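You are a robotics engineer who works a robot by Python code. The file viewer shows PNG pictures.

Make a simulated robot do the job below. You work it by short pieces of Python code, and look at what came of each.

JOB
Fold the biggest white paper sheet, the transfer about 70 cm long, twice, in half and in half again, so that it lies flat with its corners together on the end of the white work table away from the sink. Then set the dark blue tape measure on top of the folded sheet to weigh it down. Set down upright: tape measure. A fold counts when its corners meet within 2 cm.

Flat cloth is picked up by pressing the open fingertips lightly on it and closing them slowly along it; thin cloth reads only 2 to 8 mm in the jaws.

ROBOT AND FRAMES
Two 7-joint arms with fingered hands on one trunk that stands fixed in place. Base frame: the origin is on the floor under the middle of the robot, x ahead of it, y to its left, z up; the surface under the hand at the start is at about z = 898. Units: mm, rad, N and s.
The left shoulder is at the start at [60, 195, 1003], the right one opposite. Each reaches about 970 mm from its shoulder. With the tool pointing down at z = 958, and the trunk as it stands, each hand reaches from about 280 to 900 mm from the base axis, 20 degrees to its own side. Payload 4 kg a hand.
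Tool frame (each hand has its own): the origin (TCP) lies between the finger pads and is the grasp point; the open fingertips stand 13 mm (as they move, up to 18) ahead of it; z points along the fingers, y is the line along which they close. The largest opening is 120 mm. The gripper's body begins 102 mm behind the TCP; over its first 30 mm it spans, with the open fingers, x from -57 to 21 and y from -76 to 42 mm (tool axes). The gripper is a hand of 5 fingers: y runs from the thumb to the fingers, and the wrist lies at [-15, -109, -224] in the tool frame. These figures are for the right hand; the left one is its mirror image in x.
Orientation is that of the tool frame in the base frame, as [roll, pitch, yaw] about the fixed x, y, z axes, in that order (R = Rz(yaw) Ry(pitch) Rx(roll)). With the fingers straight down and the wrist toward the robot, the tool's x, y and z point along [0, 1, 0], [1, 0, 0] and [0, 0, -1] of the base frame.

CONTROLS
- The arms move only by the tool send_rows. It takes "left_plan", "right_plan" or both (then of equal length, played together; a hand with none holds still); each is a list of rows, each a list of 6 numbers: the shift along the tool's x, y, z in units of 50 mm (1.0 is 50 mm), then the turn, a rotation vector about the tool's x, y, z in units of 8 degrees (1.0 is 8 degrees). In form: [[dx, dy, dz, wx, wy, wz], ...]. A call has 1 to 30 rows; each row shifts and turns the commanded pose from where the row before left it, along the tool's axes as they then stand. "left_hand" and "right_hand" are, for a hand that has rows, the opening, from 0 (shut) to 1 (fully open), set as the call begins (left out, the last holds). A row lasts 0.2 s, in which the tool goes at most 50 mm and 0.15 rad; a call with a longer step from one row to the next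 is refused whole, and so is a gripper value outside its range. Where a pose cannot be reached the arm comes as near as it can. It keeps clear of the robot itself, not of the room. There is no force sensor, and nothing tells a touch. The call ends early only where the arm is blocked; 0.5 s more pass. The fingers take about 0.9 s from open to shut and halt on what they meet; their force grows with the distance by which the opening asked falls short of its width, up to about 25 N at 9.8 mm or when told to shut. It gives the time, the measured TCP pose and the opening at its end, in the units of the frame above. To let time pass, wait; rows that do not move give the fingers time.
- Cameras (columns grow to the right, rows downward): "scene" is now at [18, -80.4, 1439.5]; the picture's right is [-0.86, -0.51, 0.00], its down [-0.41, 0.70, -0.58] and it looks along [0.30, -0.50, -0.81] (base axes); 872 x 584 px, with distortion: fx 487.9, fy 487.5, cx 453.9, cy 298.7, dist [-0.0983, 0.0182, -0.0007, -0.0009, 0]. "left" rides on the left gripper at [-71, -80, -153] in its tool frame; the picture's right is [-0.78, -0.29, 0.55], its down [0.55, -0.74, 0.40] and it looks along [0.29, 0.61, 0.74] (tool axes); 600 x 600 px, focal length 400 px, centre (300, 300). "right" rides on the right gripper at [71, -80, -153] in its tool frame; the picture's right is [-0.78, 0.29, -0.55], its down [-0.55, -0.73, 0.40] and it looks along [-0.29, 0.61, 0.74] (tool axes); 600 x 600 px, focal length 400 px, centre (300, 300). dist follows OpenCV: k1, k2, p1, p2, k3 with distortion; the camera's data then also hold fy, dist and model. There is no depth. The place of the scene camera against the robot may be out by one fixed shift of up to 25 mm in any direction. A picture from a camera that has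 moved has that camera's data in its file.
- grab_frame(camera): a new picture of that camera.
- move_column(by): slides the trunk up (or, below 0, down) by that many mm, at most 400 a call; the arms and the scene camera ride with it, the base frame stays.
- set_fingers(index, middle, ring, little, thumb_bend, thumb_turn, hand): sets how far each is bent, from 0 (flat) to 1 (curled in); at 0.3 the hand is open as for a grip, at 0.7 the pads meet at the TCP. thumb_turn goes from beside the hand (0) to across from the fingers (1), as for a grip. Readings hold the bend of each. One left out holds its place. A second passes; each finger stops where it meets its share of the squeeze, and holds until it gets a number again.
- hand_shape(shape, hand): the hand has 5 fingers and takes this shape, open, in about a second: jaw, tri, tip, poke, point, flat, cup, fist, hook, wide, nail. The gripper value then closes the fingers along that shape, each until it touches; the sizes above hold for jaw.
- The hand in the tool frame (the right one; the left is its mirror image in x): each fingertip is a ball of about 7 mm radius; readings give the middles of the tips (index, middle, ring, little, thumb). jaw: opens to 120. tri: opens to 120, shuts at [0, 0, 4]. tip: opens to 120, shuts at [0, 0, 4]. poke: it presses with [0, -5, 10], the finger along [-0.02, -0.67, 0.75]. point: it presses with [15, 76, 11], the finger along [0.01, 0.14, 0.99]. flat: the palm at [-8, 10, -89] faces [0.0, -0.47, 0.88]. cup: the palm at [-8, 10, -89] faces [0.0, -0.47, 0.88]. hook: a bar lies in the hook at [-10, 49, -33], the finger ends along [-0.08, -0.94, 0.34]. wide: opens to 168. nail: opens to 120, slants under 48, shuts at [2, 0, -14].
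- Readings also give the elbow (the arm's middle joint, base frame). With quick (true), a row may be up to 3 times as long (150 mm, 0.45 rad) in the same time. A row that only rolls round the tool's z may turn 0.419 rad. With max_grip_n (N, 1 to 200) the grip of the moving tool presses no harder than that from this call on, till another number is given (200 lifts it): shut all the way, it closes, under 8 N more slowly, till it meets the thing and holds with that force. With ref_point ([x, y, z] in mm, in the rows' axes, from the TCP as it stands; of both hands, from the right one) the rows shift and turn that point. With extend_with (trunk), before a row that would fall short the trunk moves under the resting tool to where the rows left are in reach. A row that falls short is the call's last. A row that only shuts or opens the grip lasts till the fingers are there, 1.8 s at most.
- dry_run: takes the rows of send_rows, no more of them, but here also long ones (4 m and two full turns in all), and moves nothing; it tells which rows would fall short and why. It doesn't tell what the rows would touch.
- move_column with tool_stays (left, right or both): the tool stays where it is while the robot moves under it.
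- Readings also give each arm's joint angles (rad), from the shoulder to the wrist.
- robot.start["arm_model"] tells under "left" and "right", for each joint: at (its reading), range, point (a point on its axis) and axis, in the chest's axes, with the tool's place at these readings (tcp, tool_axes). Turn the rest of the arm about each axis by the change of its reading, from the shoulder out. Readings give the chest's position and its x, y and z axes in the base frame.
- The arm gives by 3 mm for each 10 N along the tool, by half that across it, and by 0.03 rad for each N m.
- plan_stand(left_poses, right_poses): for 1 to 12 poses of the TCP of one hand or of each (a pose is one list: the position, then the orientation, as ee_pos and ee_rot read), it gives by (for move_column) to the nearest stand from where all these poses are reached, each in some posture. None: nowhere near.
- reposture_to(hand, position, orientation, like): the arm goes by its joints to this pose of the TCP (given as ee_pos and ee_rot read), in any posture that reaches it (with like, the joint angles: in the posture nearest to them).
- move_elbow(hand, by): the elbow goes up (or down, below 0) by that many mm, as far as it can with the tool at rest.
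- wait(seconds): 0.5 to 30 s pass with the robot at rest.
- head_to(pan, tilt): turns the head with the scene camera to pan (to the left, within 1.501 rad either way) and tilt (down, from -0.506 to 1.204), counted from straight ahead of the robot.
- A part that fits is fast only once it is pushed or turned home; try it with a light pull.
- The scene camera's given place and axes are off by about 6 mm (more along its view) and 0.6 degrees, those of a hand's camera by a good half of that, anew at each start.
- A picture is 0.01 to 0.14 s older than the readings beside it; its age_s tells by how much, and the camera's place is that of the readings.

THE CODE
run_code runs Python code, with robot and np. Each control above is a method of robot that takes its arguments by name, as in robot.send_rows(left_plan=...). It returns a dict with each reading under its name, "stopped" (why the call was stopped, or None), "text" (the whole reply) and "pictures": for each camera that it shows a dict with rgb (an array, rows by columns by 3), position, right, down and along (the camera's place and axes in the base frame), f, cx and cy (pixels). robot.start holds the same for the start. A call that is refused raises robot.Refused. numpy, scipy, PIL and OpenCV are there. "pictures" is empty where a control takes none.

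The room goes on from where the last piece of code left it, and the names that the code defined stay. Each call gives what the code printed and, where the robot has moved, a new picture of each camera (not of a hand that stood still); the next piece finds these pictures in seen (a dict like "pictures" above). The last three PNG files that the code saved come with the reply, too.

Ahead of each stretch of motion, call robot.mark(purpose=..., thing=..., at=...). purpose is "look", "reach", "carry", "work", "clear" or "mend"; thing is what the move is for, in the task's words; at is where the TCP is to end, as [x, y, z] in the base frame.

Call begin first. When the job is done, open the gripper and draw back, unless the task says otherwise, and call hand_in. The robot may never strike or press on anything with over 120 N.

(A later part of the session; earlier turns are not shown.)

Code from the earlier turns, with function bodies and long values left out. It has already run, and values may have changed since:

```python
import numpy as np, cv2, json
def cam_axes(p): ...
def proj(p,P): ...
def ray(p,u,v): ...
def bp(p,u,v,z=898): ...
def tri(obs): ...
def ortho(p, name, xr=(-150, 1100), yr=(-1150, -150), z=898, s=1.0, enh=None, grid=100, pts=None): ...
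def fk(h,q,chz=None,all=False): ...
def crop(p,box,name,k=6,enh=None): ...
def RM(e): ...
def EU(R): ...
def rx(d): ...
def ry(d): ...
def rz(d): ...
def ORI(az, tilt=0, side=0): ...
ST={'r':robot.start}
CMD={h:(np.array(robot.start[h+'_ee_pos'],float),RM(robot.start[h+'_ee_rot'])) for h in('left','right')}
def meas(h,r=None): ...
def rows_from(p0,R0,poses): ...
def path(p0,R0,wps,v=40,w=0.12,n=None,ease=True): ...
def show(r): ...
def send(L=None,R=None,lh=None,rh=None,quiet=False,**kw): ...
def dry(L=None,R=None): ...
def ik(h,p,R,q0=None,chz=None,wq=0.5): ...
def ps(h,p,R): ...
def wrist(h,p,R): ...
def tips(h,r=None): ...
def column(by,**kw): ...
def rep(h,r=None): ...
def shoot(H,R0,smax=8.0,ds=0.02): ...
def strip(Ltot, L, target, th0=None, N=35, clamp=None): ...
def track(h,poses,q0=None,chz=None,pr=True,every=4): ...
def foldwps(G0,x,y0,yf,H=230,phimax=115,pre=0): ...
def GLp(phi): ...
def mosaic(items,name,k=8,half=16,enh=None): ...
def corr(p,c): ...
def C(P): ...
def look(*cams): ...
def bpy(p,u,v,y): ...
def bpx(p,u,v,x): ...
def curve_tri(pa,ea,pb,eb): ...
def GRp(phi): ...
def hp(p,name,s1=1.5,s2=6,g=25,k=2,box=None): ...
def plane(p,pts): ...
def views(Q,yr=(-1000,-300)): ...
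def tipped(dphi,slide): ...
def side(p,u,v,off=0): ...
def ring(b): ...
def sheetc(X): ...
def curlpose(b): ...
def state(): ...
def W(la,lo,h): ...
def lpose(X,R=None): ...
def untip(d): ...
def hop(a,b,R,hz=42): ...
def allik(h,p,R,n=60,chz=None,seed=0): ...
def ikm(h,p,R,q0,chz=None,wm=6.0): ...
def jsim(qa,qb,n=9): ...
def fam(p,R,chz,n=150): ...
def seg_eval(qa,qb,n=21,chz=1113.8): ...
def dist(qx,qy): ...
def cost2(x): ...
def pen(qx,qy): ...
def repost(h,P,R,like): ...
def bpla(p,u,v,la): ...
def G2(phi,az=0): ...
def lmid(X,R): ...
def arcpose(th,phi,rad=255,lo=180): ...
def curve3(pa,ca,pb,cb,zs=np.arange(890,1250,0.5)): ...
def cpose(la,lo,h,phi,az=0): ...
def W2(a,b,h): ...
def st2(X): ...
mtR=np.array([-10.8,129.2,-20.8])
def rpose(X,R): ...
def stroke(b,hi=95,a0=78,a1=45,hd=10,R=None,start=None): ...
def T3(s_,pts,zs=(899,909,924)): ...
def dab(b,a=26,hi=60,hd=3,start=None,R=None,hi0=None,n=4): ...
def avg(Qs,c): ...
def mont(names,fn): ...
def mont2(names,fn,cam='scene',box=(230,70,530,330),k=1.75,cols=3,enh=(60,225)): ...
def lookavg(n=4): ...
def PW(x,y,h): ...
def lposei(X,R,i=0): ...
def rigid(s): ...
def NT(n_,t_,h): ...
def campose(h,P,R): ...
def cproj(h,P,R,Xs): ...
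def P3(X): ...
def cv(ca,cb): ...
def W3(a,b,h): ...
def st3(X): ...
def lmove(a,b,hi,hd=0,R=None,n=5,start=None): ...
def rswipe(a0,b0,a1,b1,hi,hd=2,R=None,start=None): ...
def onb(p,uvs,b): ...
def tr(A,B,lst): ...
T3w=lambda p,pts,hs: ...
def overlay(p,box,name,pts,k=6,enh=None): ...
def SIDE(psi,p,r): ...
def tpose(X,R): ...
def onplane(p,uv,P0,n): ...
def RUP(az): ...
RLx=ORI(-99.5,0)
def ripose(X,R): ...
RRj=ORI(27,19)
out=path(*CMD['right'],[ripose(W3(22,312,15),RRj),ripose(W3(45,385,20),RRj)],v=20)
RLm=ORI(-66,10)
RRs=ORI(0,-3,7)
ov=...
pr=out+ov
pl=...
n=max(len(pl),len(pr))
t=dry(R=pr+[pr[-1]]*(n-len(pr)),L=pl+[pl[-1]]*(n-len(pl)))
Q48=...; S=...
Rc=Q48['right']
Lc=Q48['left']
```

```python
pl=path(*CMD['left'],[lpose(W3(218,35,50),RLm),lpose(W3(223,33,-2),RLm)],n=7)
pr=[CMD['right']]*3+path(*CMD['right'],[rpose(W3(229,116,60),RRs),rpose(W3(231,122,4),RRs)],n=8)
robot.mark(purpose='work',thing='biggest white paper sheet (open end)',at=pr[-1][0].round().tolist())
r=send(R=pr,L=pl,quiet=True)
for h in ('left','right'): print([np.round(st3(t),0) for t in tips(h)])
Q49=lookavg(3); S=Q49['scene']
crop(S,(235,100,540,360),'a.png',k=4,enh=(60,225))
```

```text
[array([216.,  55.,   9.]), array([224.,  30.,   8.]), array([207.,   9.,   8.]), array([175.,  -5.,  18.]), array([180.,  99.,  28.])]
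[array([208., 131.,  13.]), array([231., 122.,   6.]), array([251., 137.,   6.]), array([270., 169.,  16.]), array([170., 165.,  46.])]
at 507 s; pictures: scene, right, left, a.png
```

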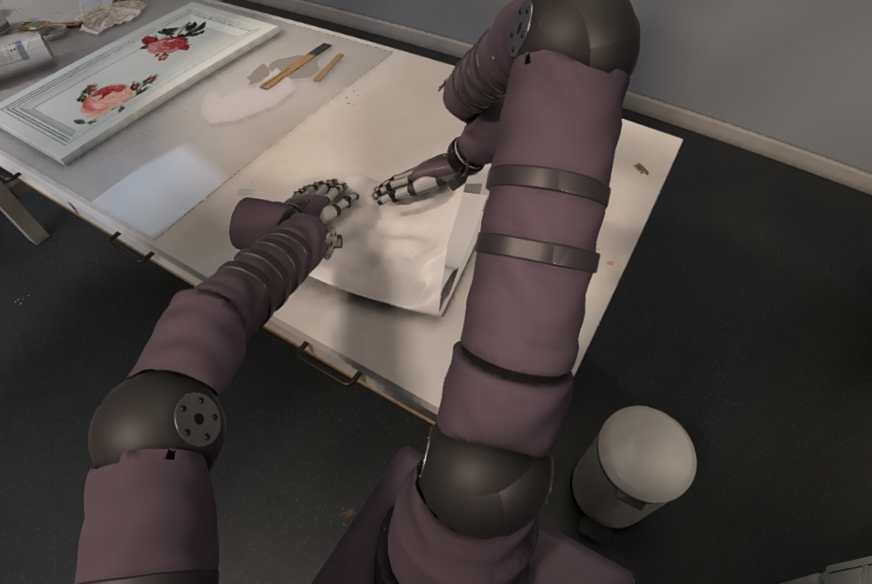

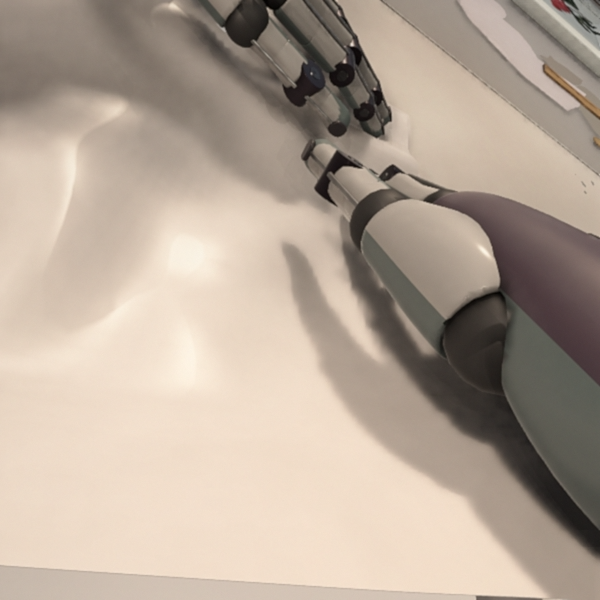

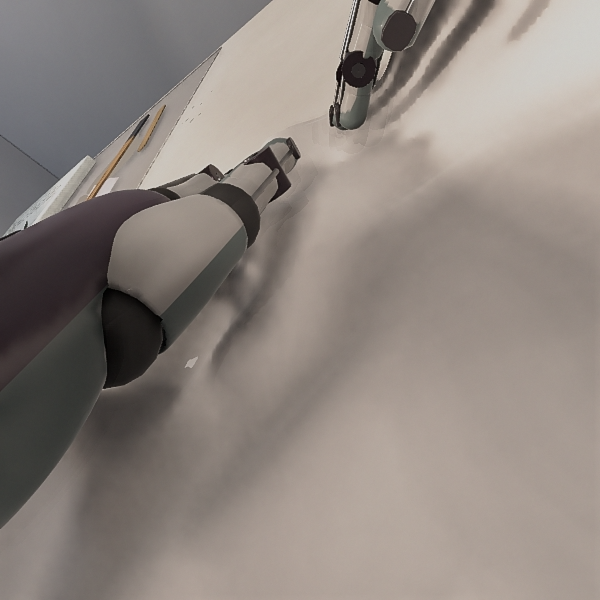

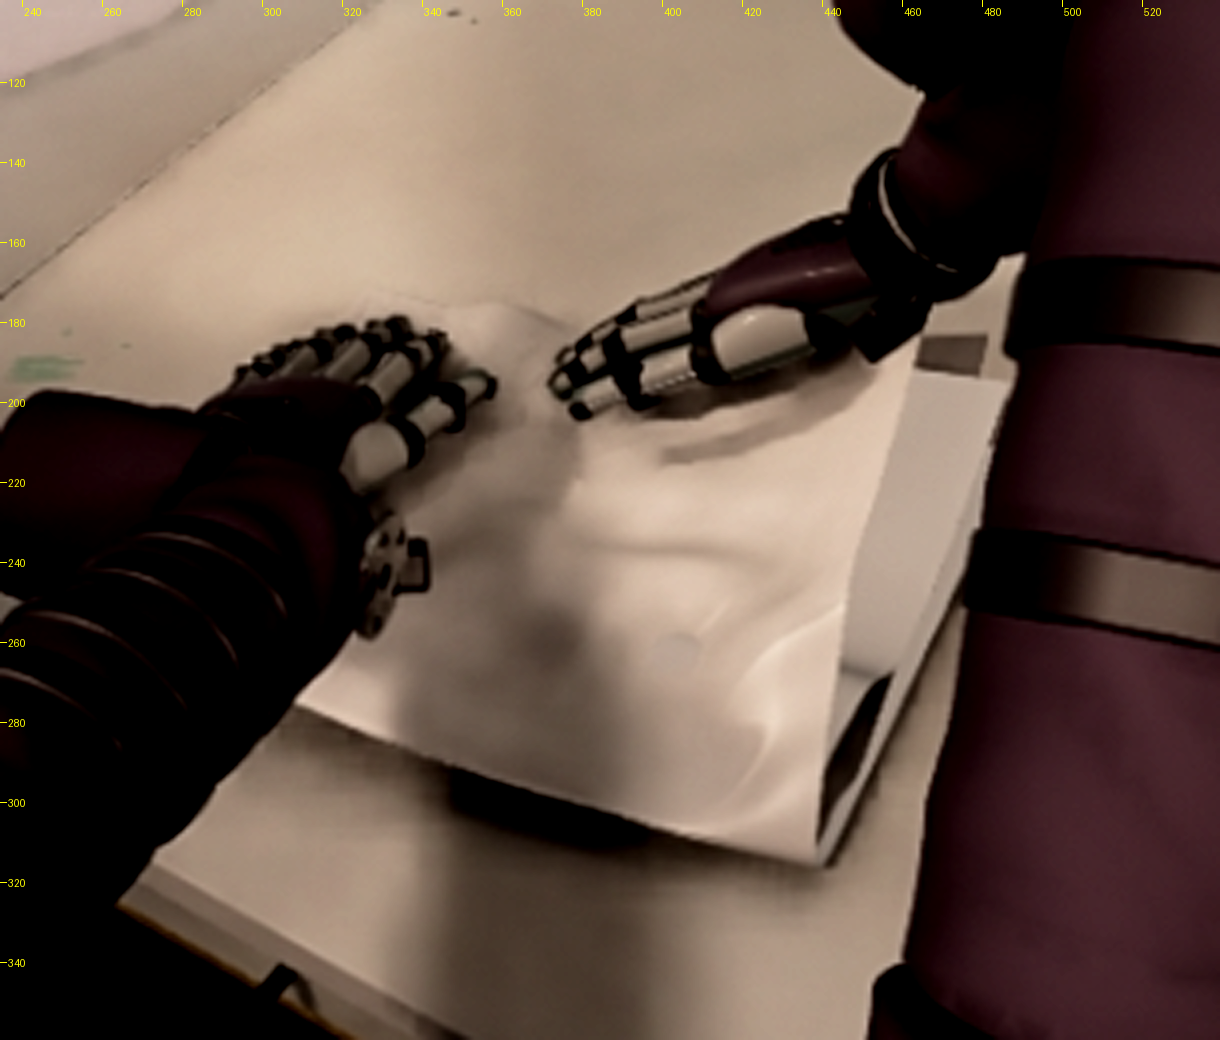

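```python
crop(S,(310,155,500,215),'a.png',k=7,enh=(110,215))
T3w(S,[('A',(326,171.5)),('e1',(358,175)),('e2',(376,182)),('T1c',(481.5,183)),('T2c',(487,195)),('F',(440,315.5))],(3,12,25,40))
crop(Q49['left'],(260,0,600,200),'b.png',k=4,enh=(120,255))
```

```text
A [[250.0, -5.0, 3.0], [241.0, 2.0, 12.0], [228.0, 12.0, 25.0], [213.0, 24.0, 40.0]]
e1 [[262.0, 62.0, 3.0], [253.0, 68.0, 12.0], [240.0, 77.0, 25.0], [224.0, 87.0, 40.0]]
e2 [[255.0, 106.0, 3.0], [246.0, 111.0, 12.0], [233.0, 119.0, 25.0], [218.0, 128.0, 40.0]]
T1c [[325.0, 304.0, 3.0], [315.0, 306.0, 12.0], [301.0, 310.0, 25.0], [284.0, 315.0, 40.0]]
T2c [[296.0, 324.0, 3.0], [286.0, 327.0, 12.0], [272.0, 330.0, 25.0], [256.0, 335.0, 40.0]]
F [[2.0, 339.0, 3.0], [-4.0, 342.0, 12.0], [-12.0, 345.0, 25.0], [-21.0, 349.0, 40.0]]
at 507 s; pictures: a.png, b.png
```

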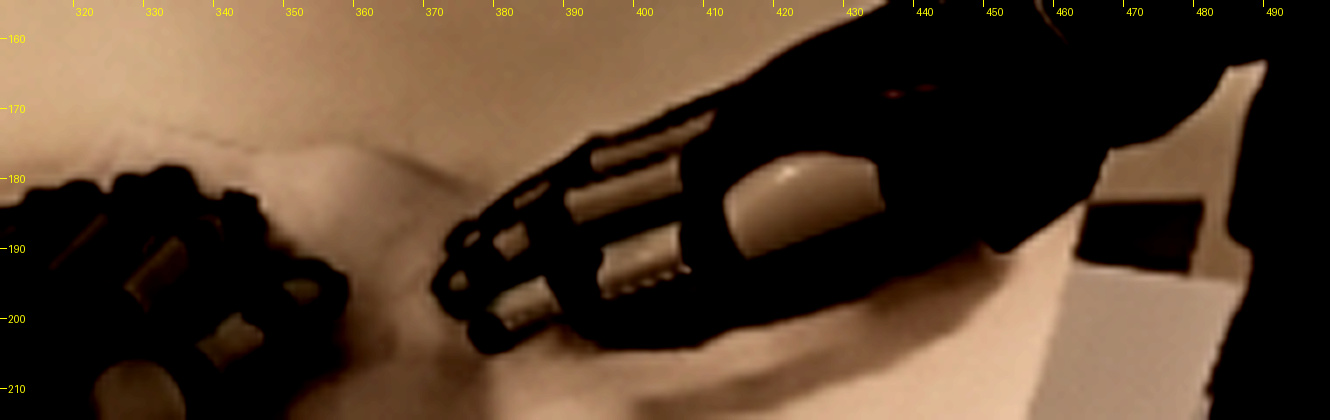

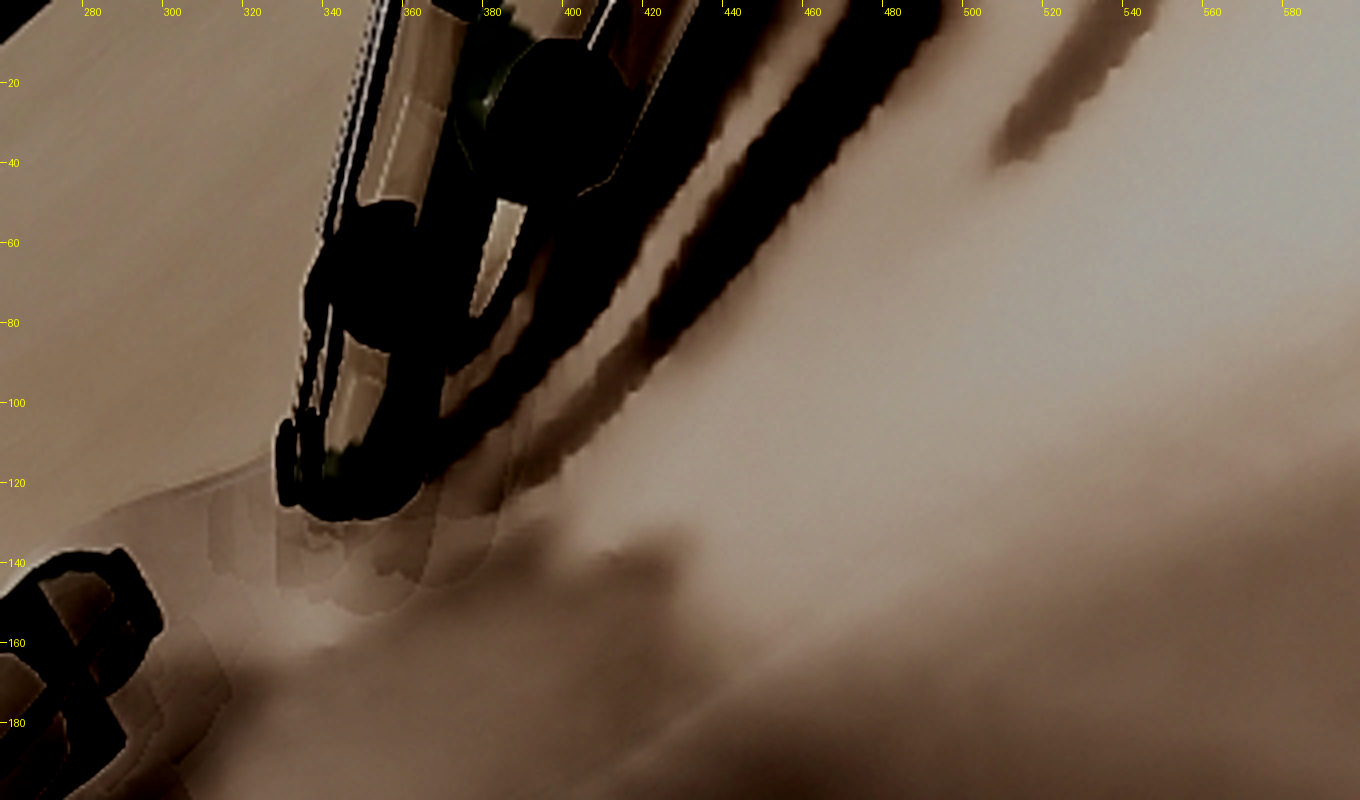

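```python
sw=path(*CMD['right'],[rpose(W3(238,165,1),RRs),rpose(W3(240,230,1),RRs),rpose(W3(238,282,1),RRs)],n=16)
robot.mark(purpose='work',thing='biggest white paper sheet (open end)',at=sw[-1][0].round().tolist())
r=send(R=sw,quiet=True)
for h in ('left','right'): print([np.round(st3(t),0) for t in tips(h)])
Q50=lookavg(3); S=Q50['scene']
crop(S,(235,100,540,360),'a.png',k=4,enh=(60,225))
crop(S,(430,160,530,240),'b.png',k=10,enh=(40,215))
```

```text
[array([216.,  56.,  10.]), array([222.,  33.,   7.]), array([207.,  12.,  10.]), array([175.,  -3.,  19.]), array([180., 101.,  28.])]
[array([216., 285.,  15.]), array([239., 277.,   6.]), array([260., 291.,   8.]), array([278., 323.,  18.]), array([179., 320.,  48.])]
at 510 s; pictures: scene, right, left, a.png, b.png
```

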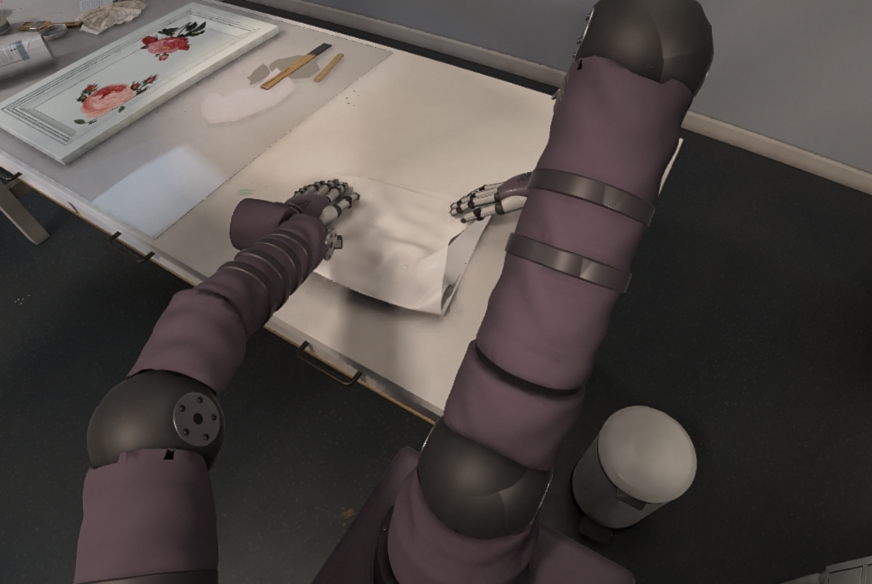

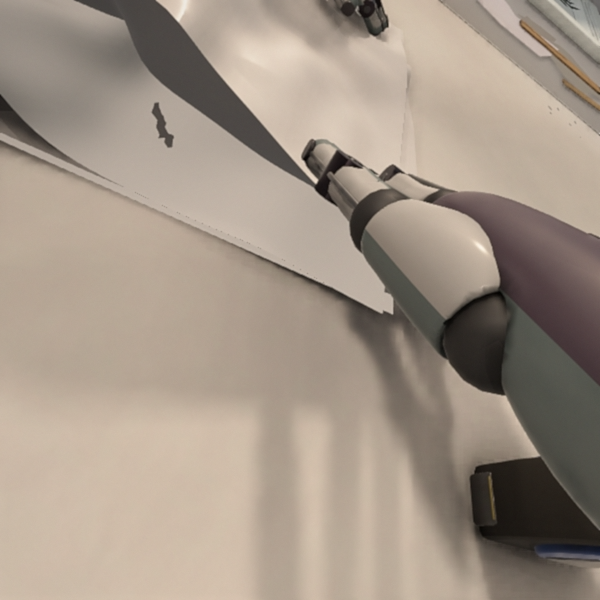

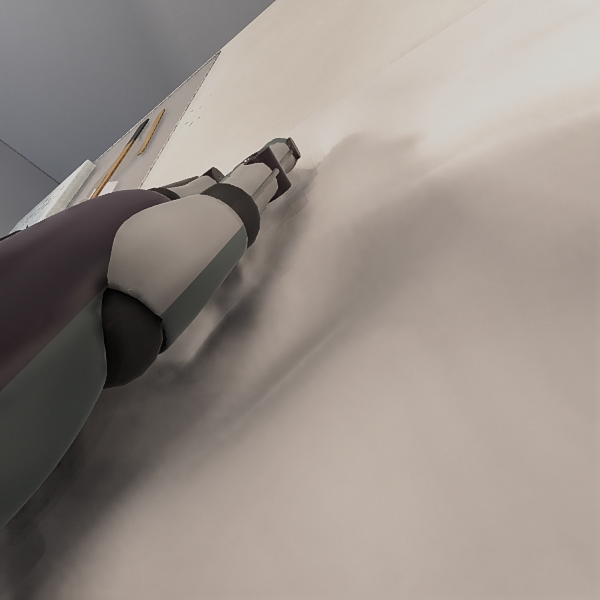

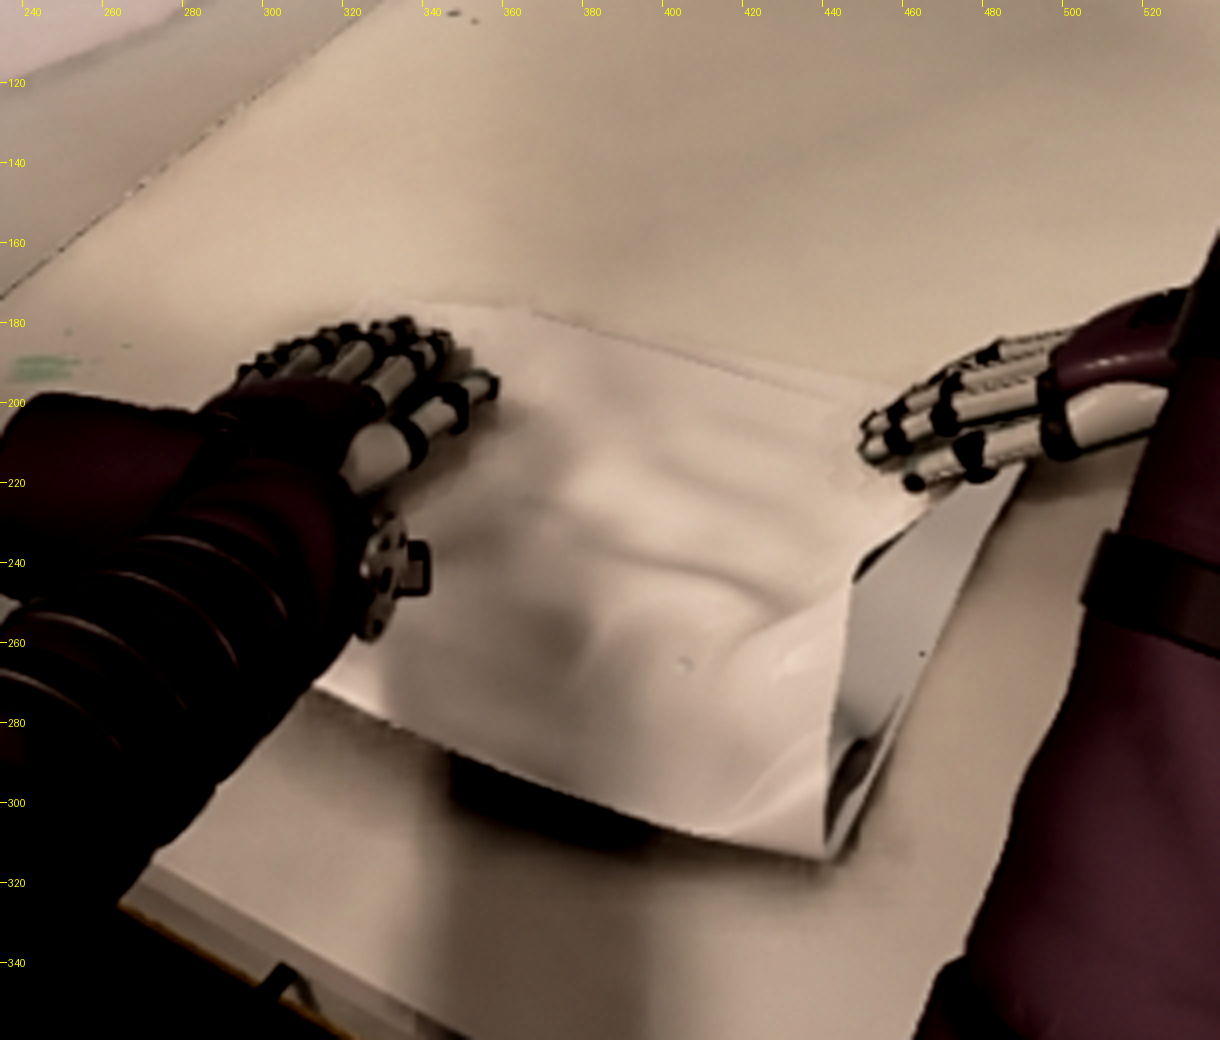

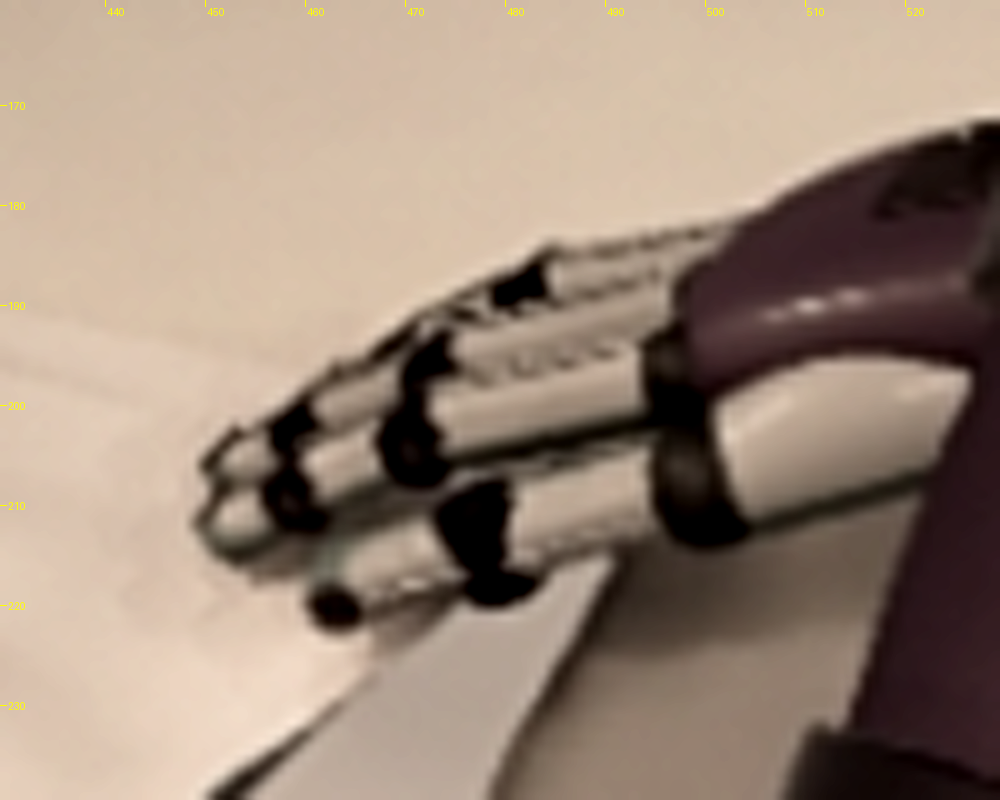

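```python
Rc=Q50['right']
crop(Rc,(330,250,440,340),'a.png',k=11,enh=(60,200))
crop(Rc,(0,0,440,330),'b.png',k=3,enh=(60,235))
crop(Rc,(370,10,450,210),'c.png',k=6,enh=(150,235))
T3w(Rc,[('B1c',(384,314)),('T2c',(393,315))],(3,8,15))
T3w(S,[('flapedge',(430,196.5)),('T1edge',(432,192.5)),('flapedge',(447,200)),('T1edge',(449,195))],(2,6))
tr(S,Rc,[('B2arch',(448,245),(138,60))])
```

```text
B1c [[244.0, 351.0, 3.0], [241.0, 355.0, 8.0], [236.0, 360.0, 15.0]]
T2c [[250.0, 349.0, 3.0], [246.0, 353.0, 8.0], [241.0, 359.0, 15.0]]
flapedge [[254.0, 222.0, 2.0], [250.0, 223.0, 6.0]]
T1edge [[266.0, 221.0, 2.0], [262.0, 223.0, 6.0]]
flapedge [[256.0, 256.0, 2.0], [252.0, 258.0, 6.0]]
T1edge [[271.0, 255.0, 2.0], [266.0, 256.0, 6.0]]
B2arch [ 99.9 318.7  52.2] [[1.3, 3.2], [12.3, -8.6]]
at 510 s; pictures: a.png, b.png, c.png
```

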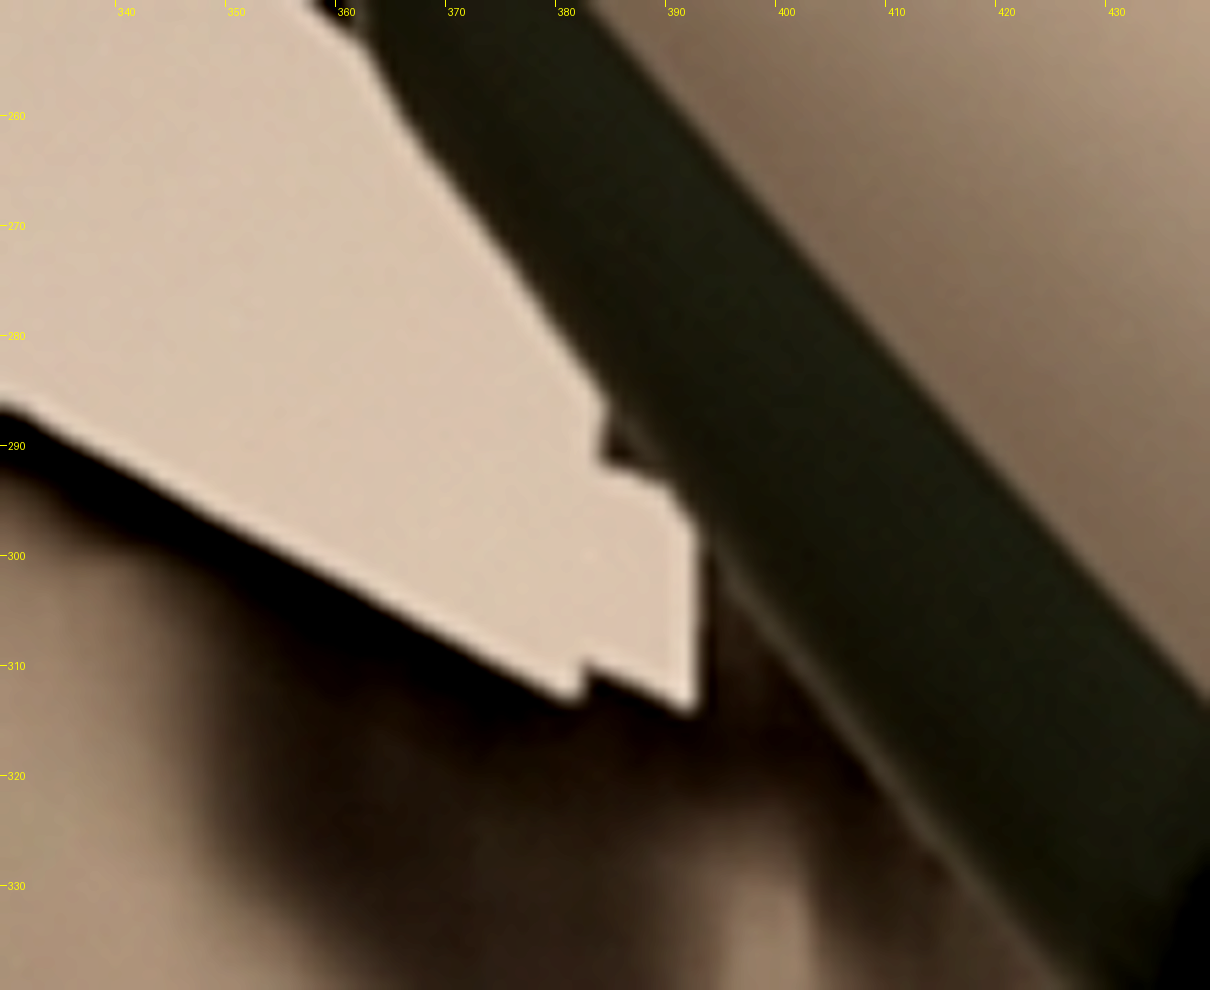

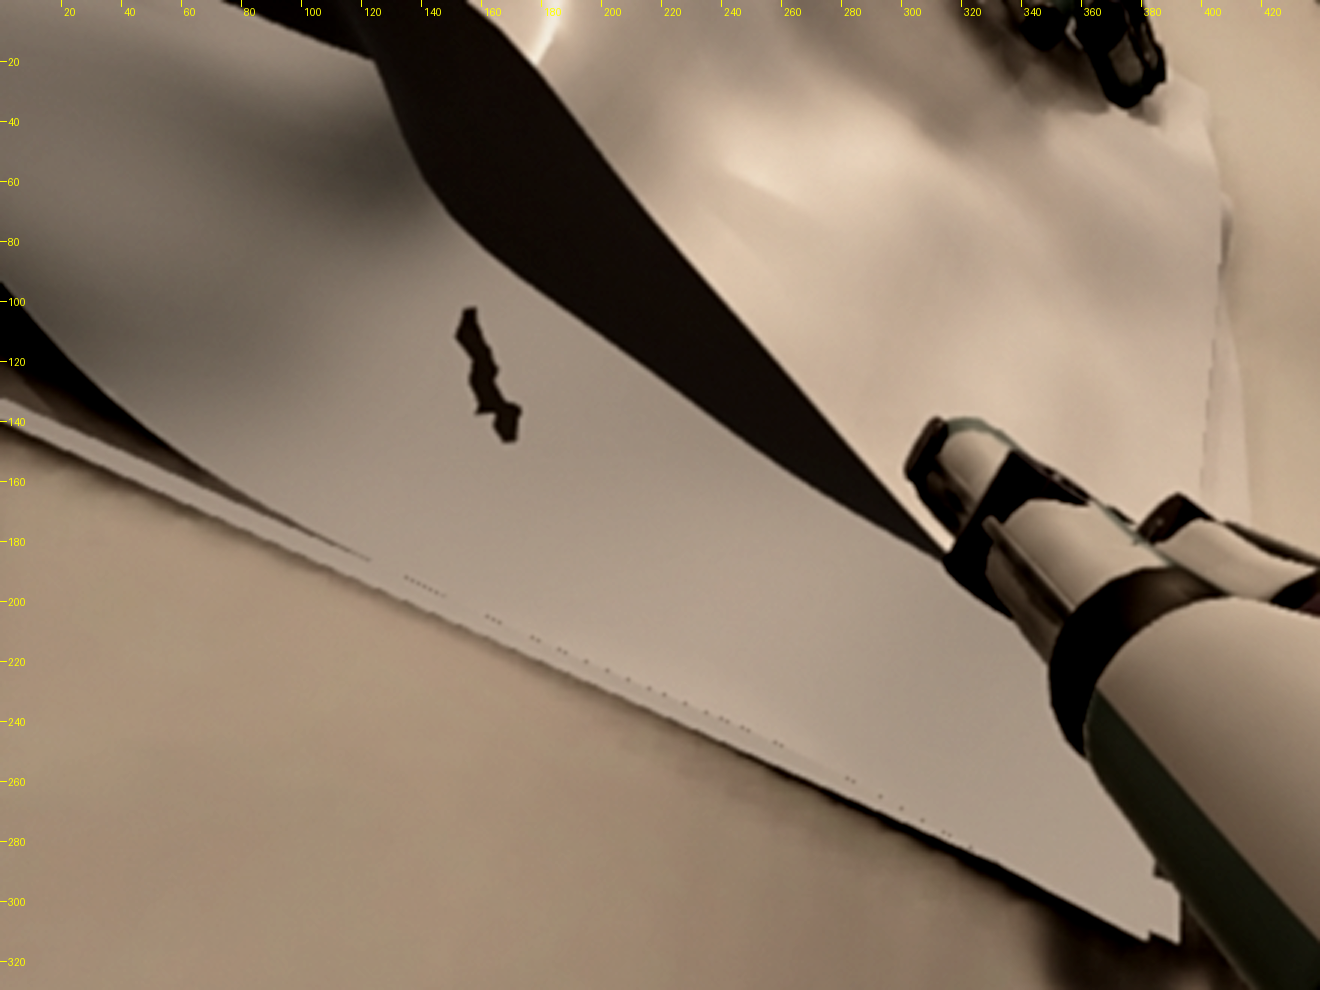

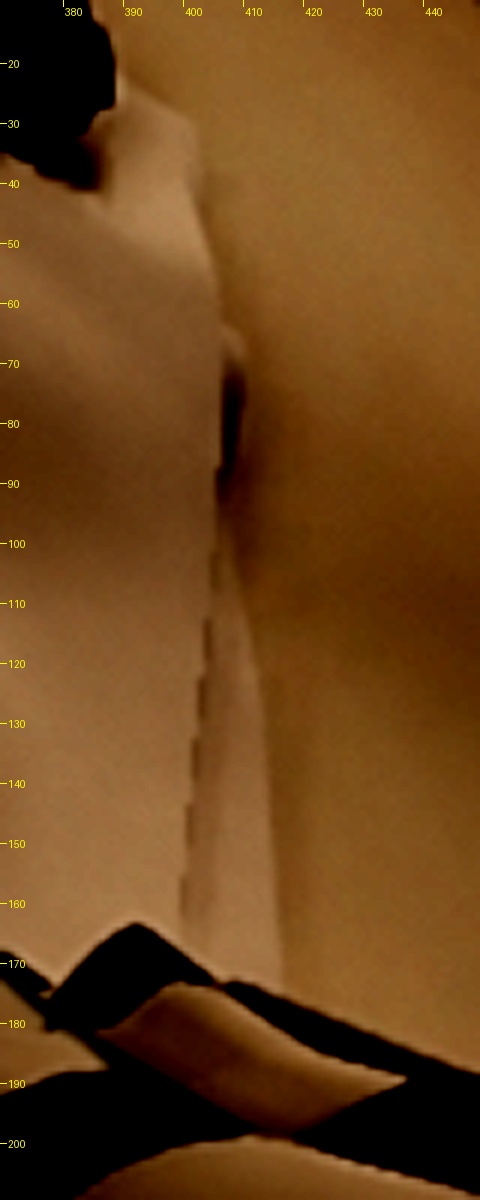

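```python
up=path(*CMD['right'],[rpose(W3(240,276,17),RRs)],n=3)
robot.mark(purpose='work',thing='biggest white paper sheet (inner layer)',at=rpose(W3(239,305,17),RRs)[0].round().tolist())
r=send(R=up,quiet=True)
r=robot.set_fingers(ring=0.13,hand='right'); ST['r']=r
print([np.round(st3(t),0) for t in tips('right')],r['right_bend'],r['right_fingertips'])
Q51=lookavg(3); S=Q51['scene']; Rc=Q51['right']
crop(S,(235,100,540,360),'a.png',k=4,enh=(60,225))
crop(Rc,(0,0,480,360),'b.png',k=3,enh=(60,235))
```

```text
[array([217., 282.,  26.]), array([240., 277.,  16.]), array([254., 308.,   6.]), array([279., 320.,  29.]), array([180., 317.,  60.])] [0.0, 0.0, 0.12, 0.02, 0.32, 0.0] [[11.7, 117.6, -25.8], [-10.7, 127.5, -18.6], [-31.1, 100.1, -10.4], [-54.6, 90.7, -35.6], [46.1, 75.5, -53.2]]
at 513 s; pictures: scene, right, a.png, b.png
```

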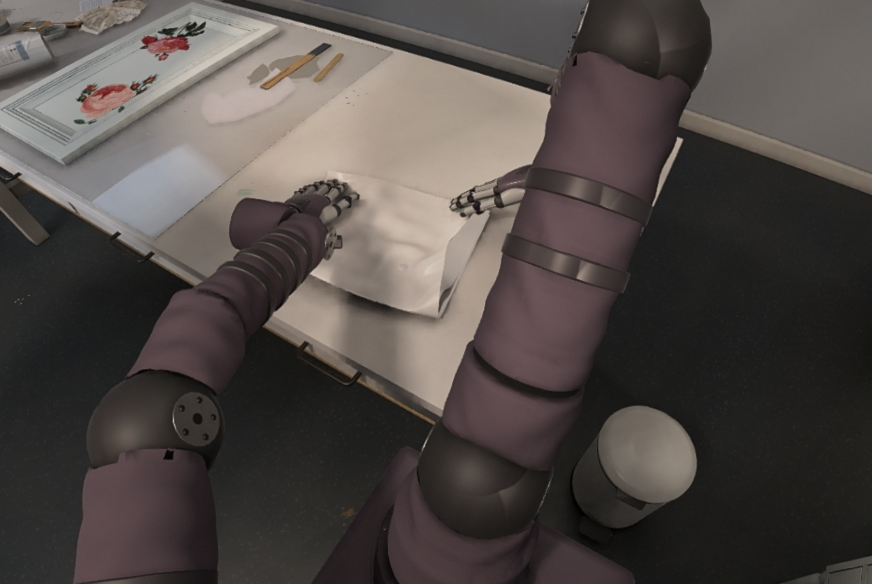

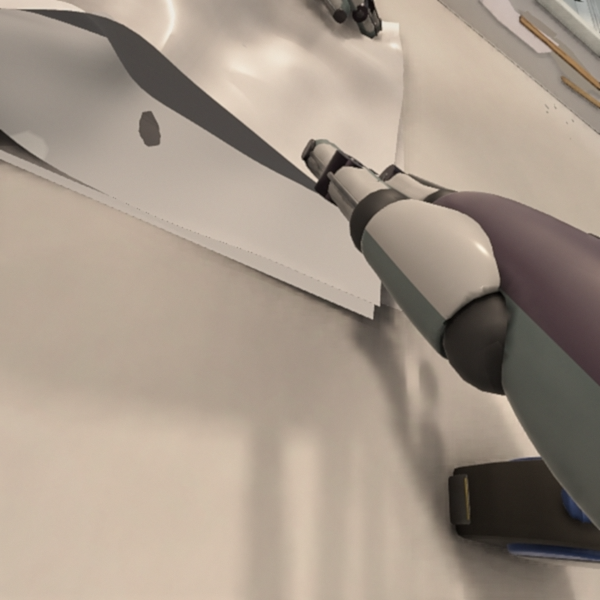

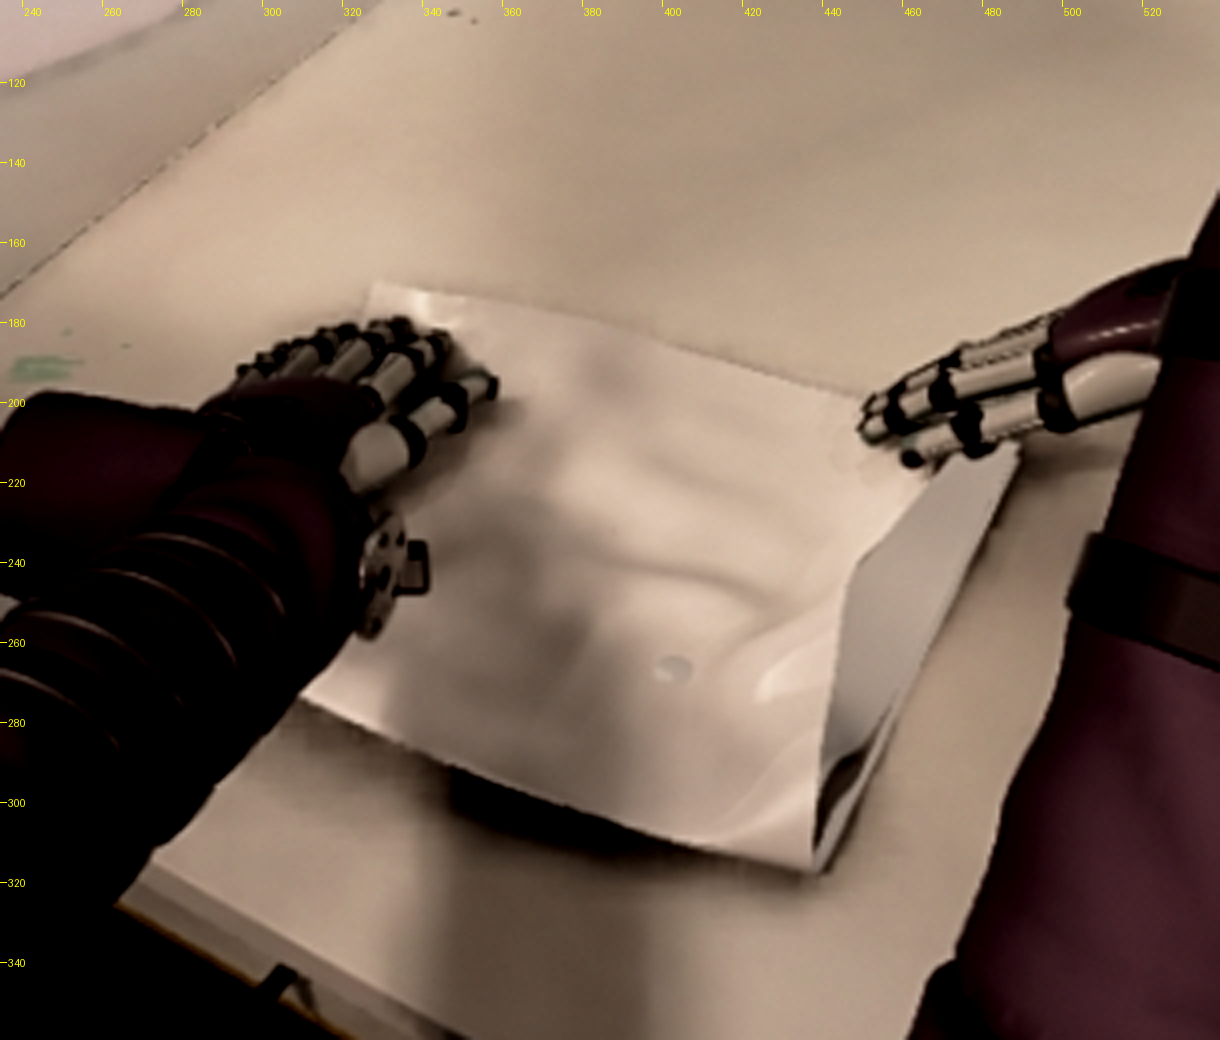

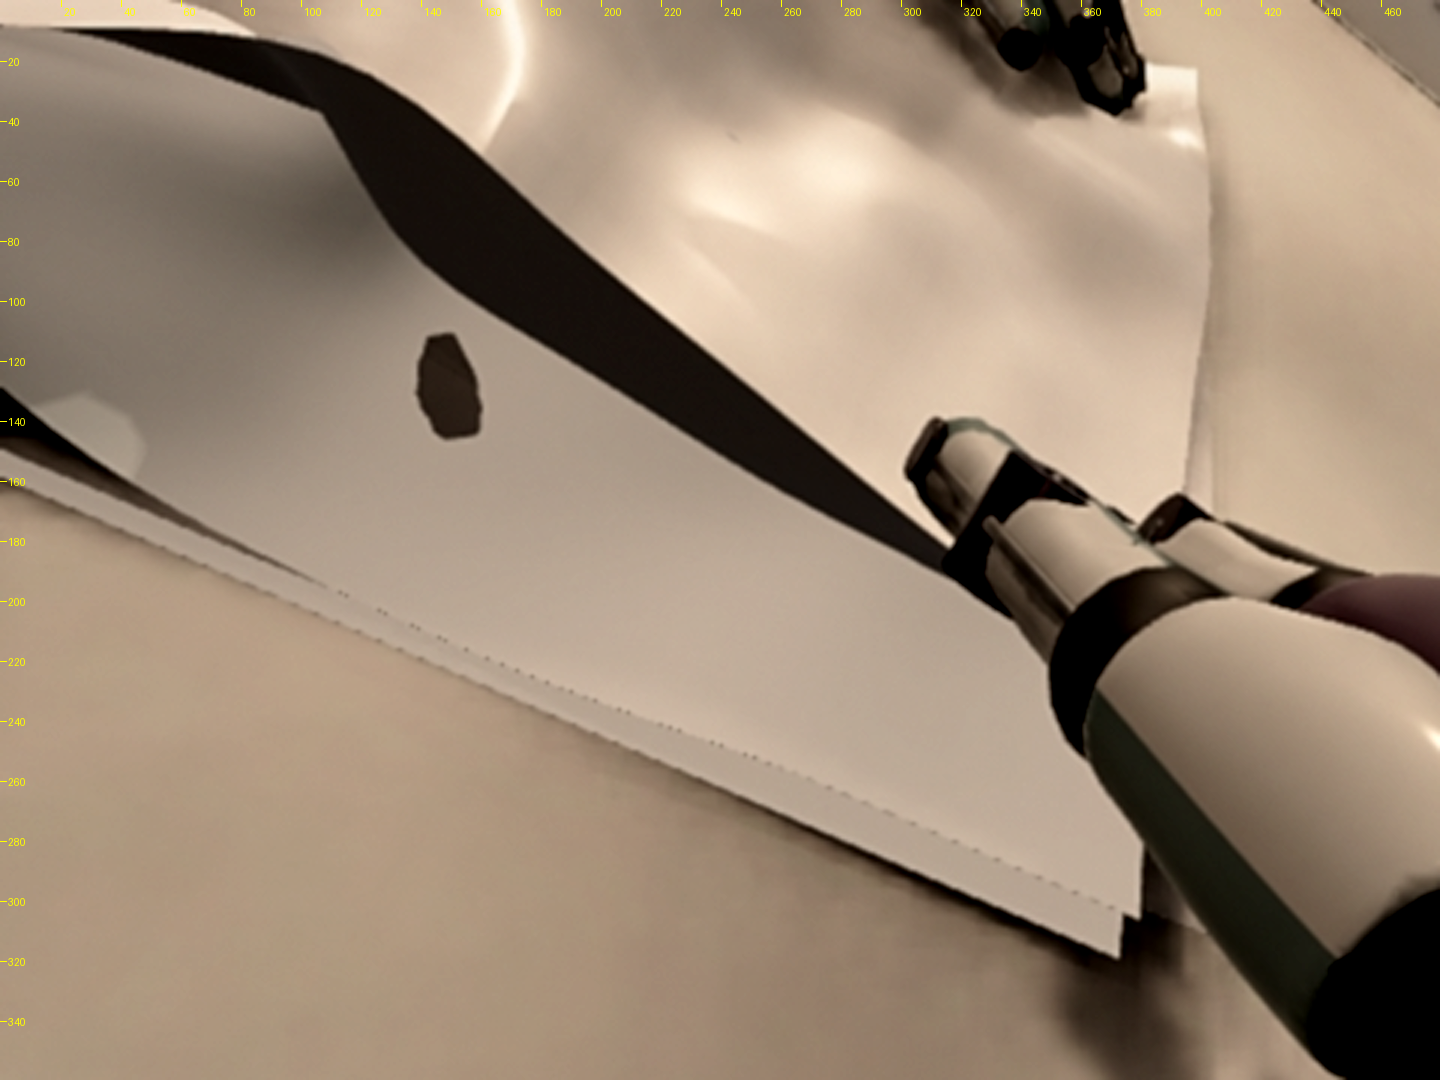

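```python
crop(Rc,(340,260,440,340),'a.png',k=12,enh=(60,200))
T3w(Rc,[('B1c',(373,319)),('T2c',(380,306)),('T1far',(400,310)),('T1edge',(404,160)),('flapedge',(394,160))],(2,8,15))
T3w(S,[('B1c',(489.5,211)),('F',(439,317.5))],(2,8,15,25))
```

```text
B1c [[249.0, 346.0, 2.0], [245.0, 350.0, 8.0], [240.0, 356.0, 15.0]]
T2c [[253.0, 336.0, 2.0], [249.0, 340.0, 8.0], [244.0, 346.0, 15.0]]
T1far [[267.0, 333.0, 2.0], [262.0, 337.0, 8.0], [257.0, 343.0, 15.0]]
T1edge [[266.0, 194.0, 2.0], [262.0, 204.0, 8.0], [257.0, 216.0, 15.0]]
flapedge [[257.0, 201.0, 2.0], [253.0, 210.0, 8.0], [248.0, 222.0, 15.0]]
B1c [[256.0, 342.0, 2.0], [250.0, 344.0, 8.0], [243.0, 345.0, 15.0], [233.0, 348.0, 25.0]]
F [[-2.0, 339.0, 2.0], [-5.0, 341.0, 8.0], [-10.0, 342.0, 15.0], [-16.0, 345.0, 25.0]]
at 513 s; pictures: a.png
```

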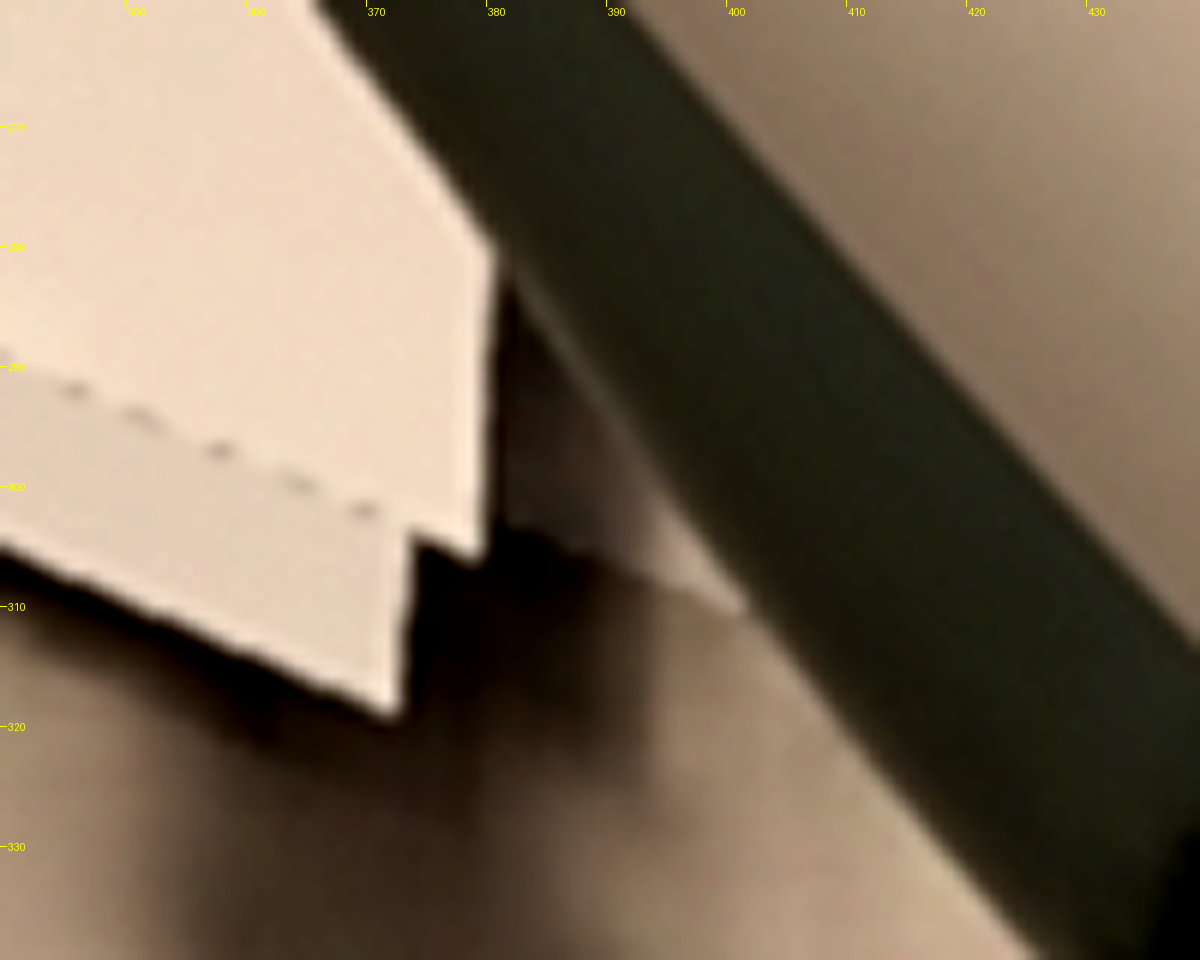

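```python
up=path(*CMD['right'],[rpose(W3(242,272,28),RRs),rpose(W3(248,254,29),RRs)],n=3)
r=send(R=up,quiet=True)
r=robot.set_fingers(ring=0.17,hand='right'); ST['r']=r
tt=np.array([st3(t) for t in tips('right')]); print(tt.round())
d=np.array([262,291,0.5])-tt[2]; m=np.array([248,254,29])+d; print(m)
dn=path(*CMD['right'],[rpose(W3(*m),RRs)],n=3)
pu=path(*dn[-1],[rpose(W3(*(m+[-3,18,0])),RRs),rpose(W3(*(m+[-5,36,0])),RRs)],n=8)
r=send(R=dn+pu,quiet=True)
for h in ('left','right'): print([np.round(st3(t),0) for t in tips(h)])
Q52=lookavg(3); S=Q52['scene']; Rc=Q52['right']
crop(S,(235,100,540,360),'a.png',k=4,enh=(60,225))
crop(Rc,(0,0,480,360),'b.png',k=3,enh=(60,235))
```

```text
[[225. 263.  37.]
 [247. 258.  27.]
 [258. 297.  14.]
 [286. 301.  40.]
 [187. 298.  71.]]
[251.8 248.4  15.5]
[array([216.,  58.,  10.]), array([224.,  32.,   7.]), array([207.,  12.,  10.]), array([175.,  -3.,  19.]), array([180., 101.,  28.])]
[array([225., 287.,  29.]), array([247., 282.,  19.]), array([258., 319.,   6.]), array([286., 325.,  32.]), array([187., 323.,  62.])]
at 518 s; pictures: scene, right, a.png, b.png
```

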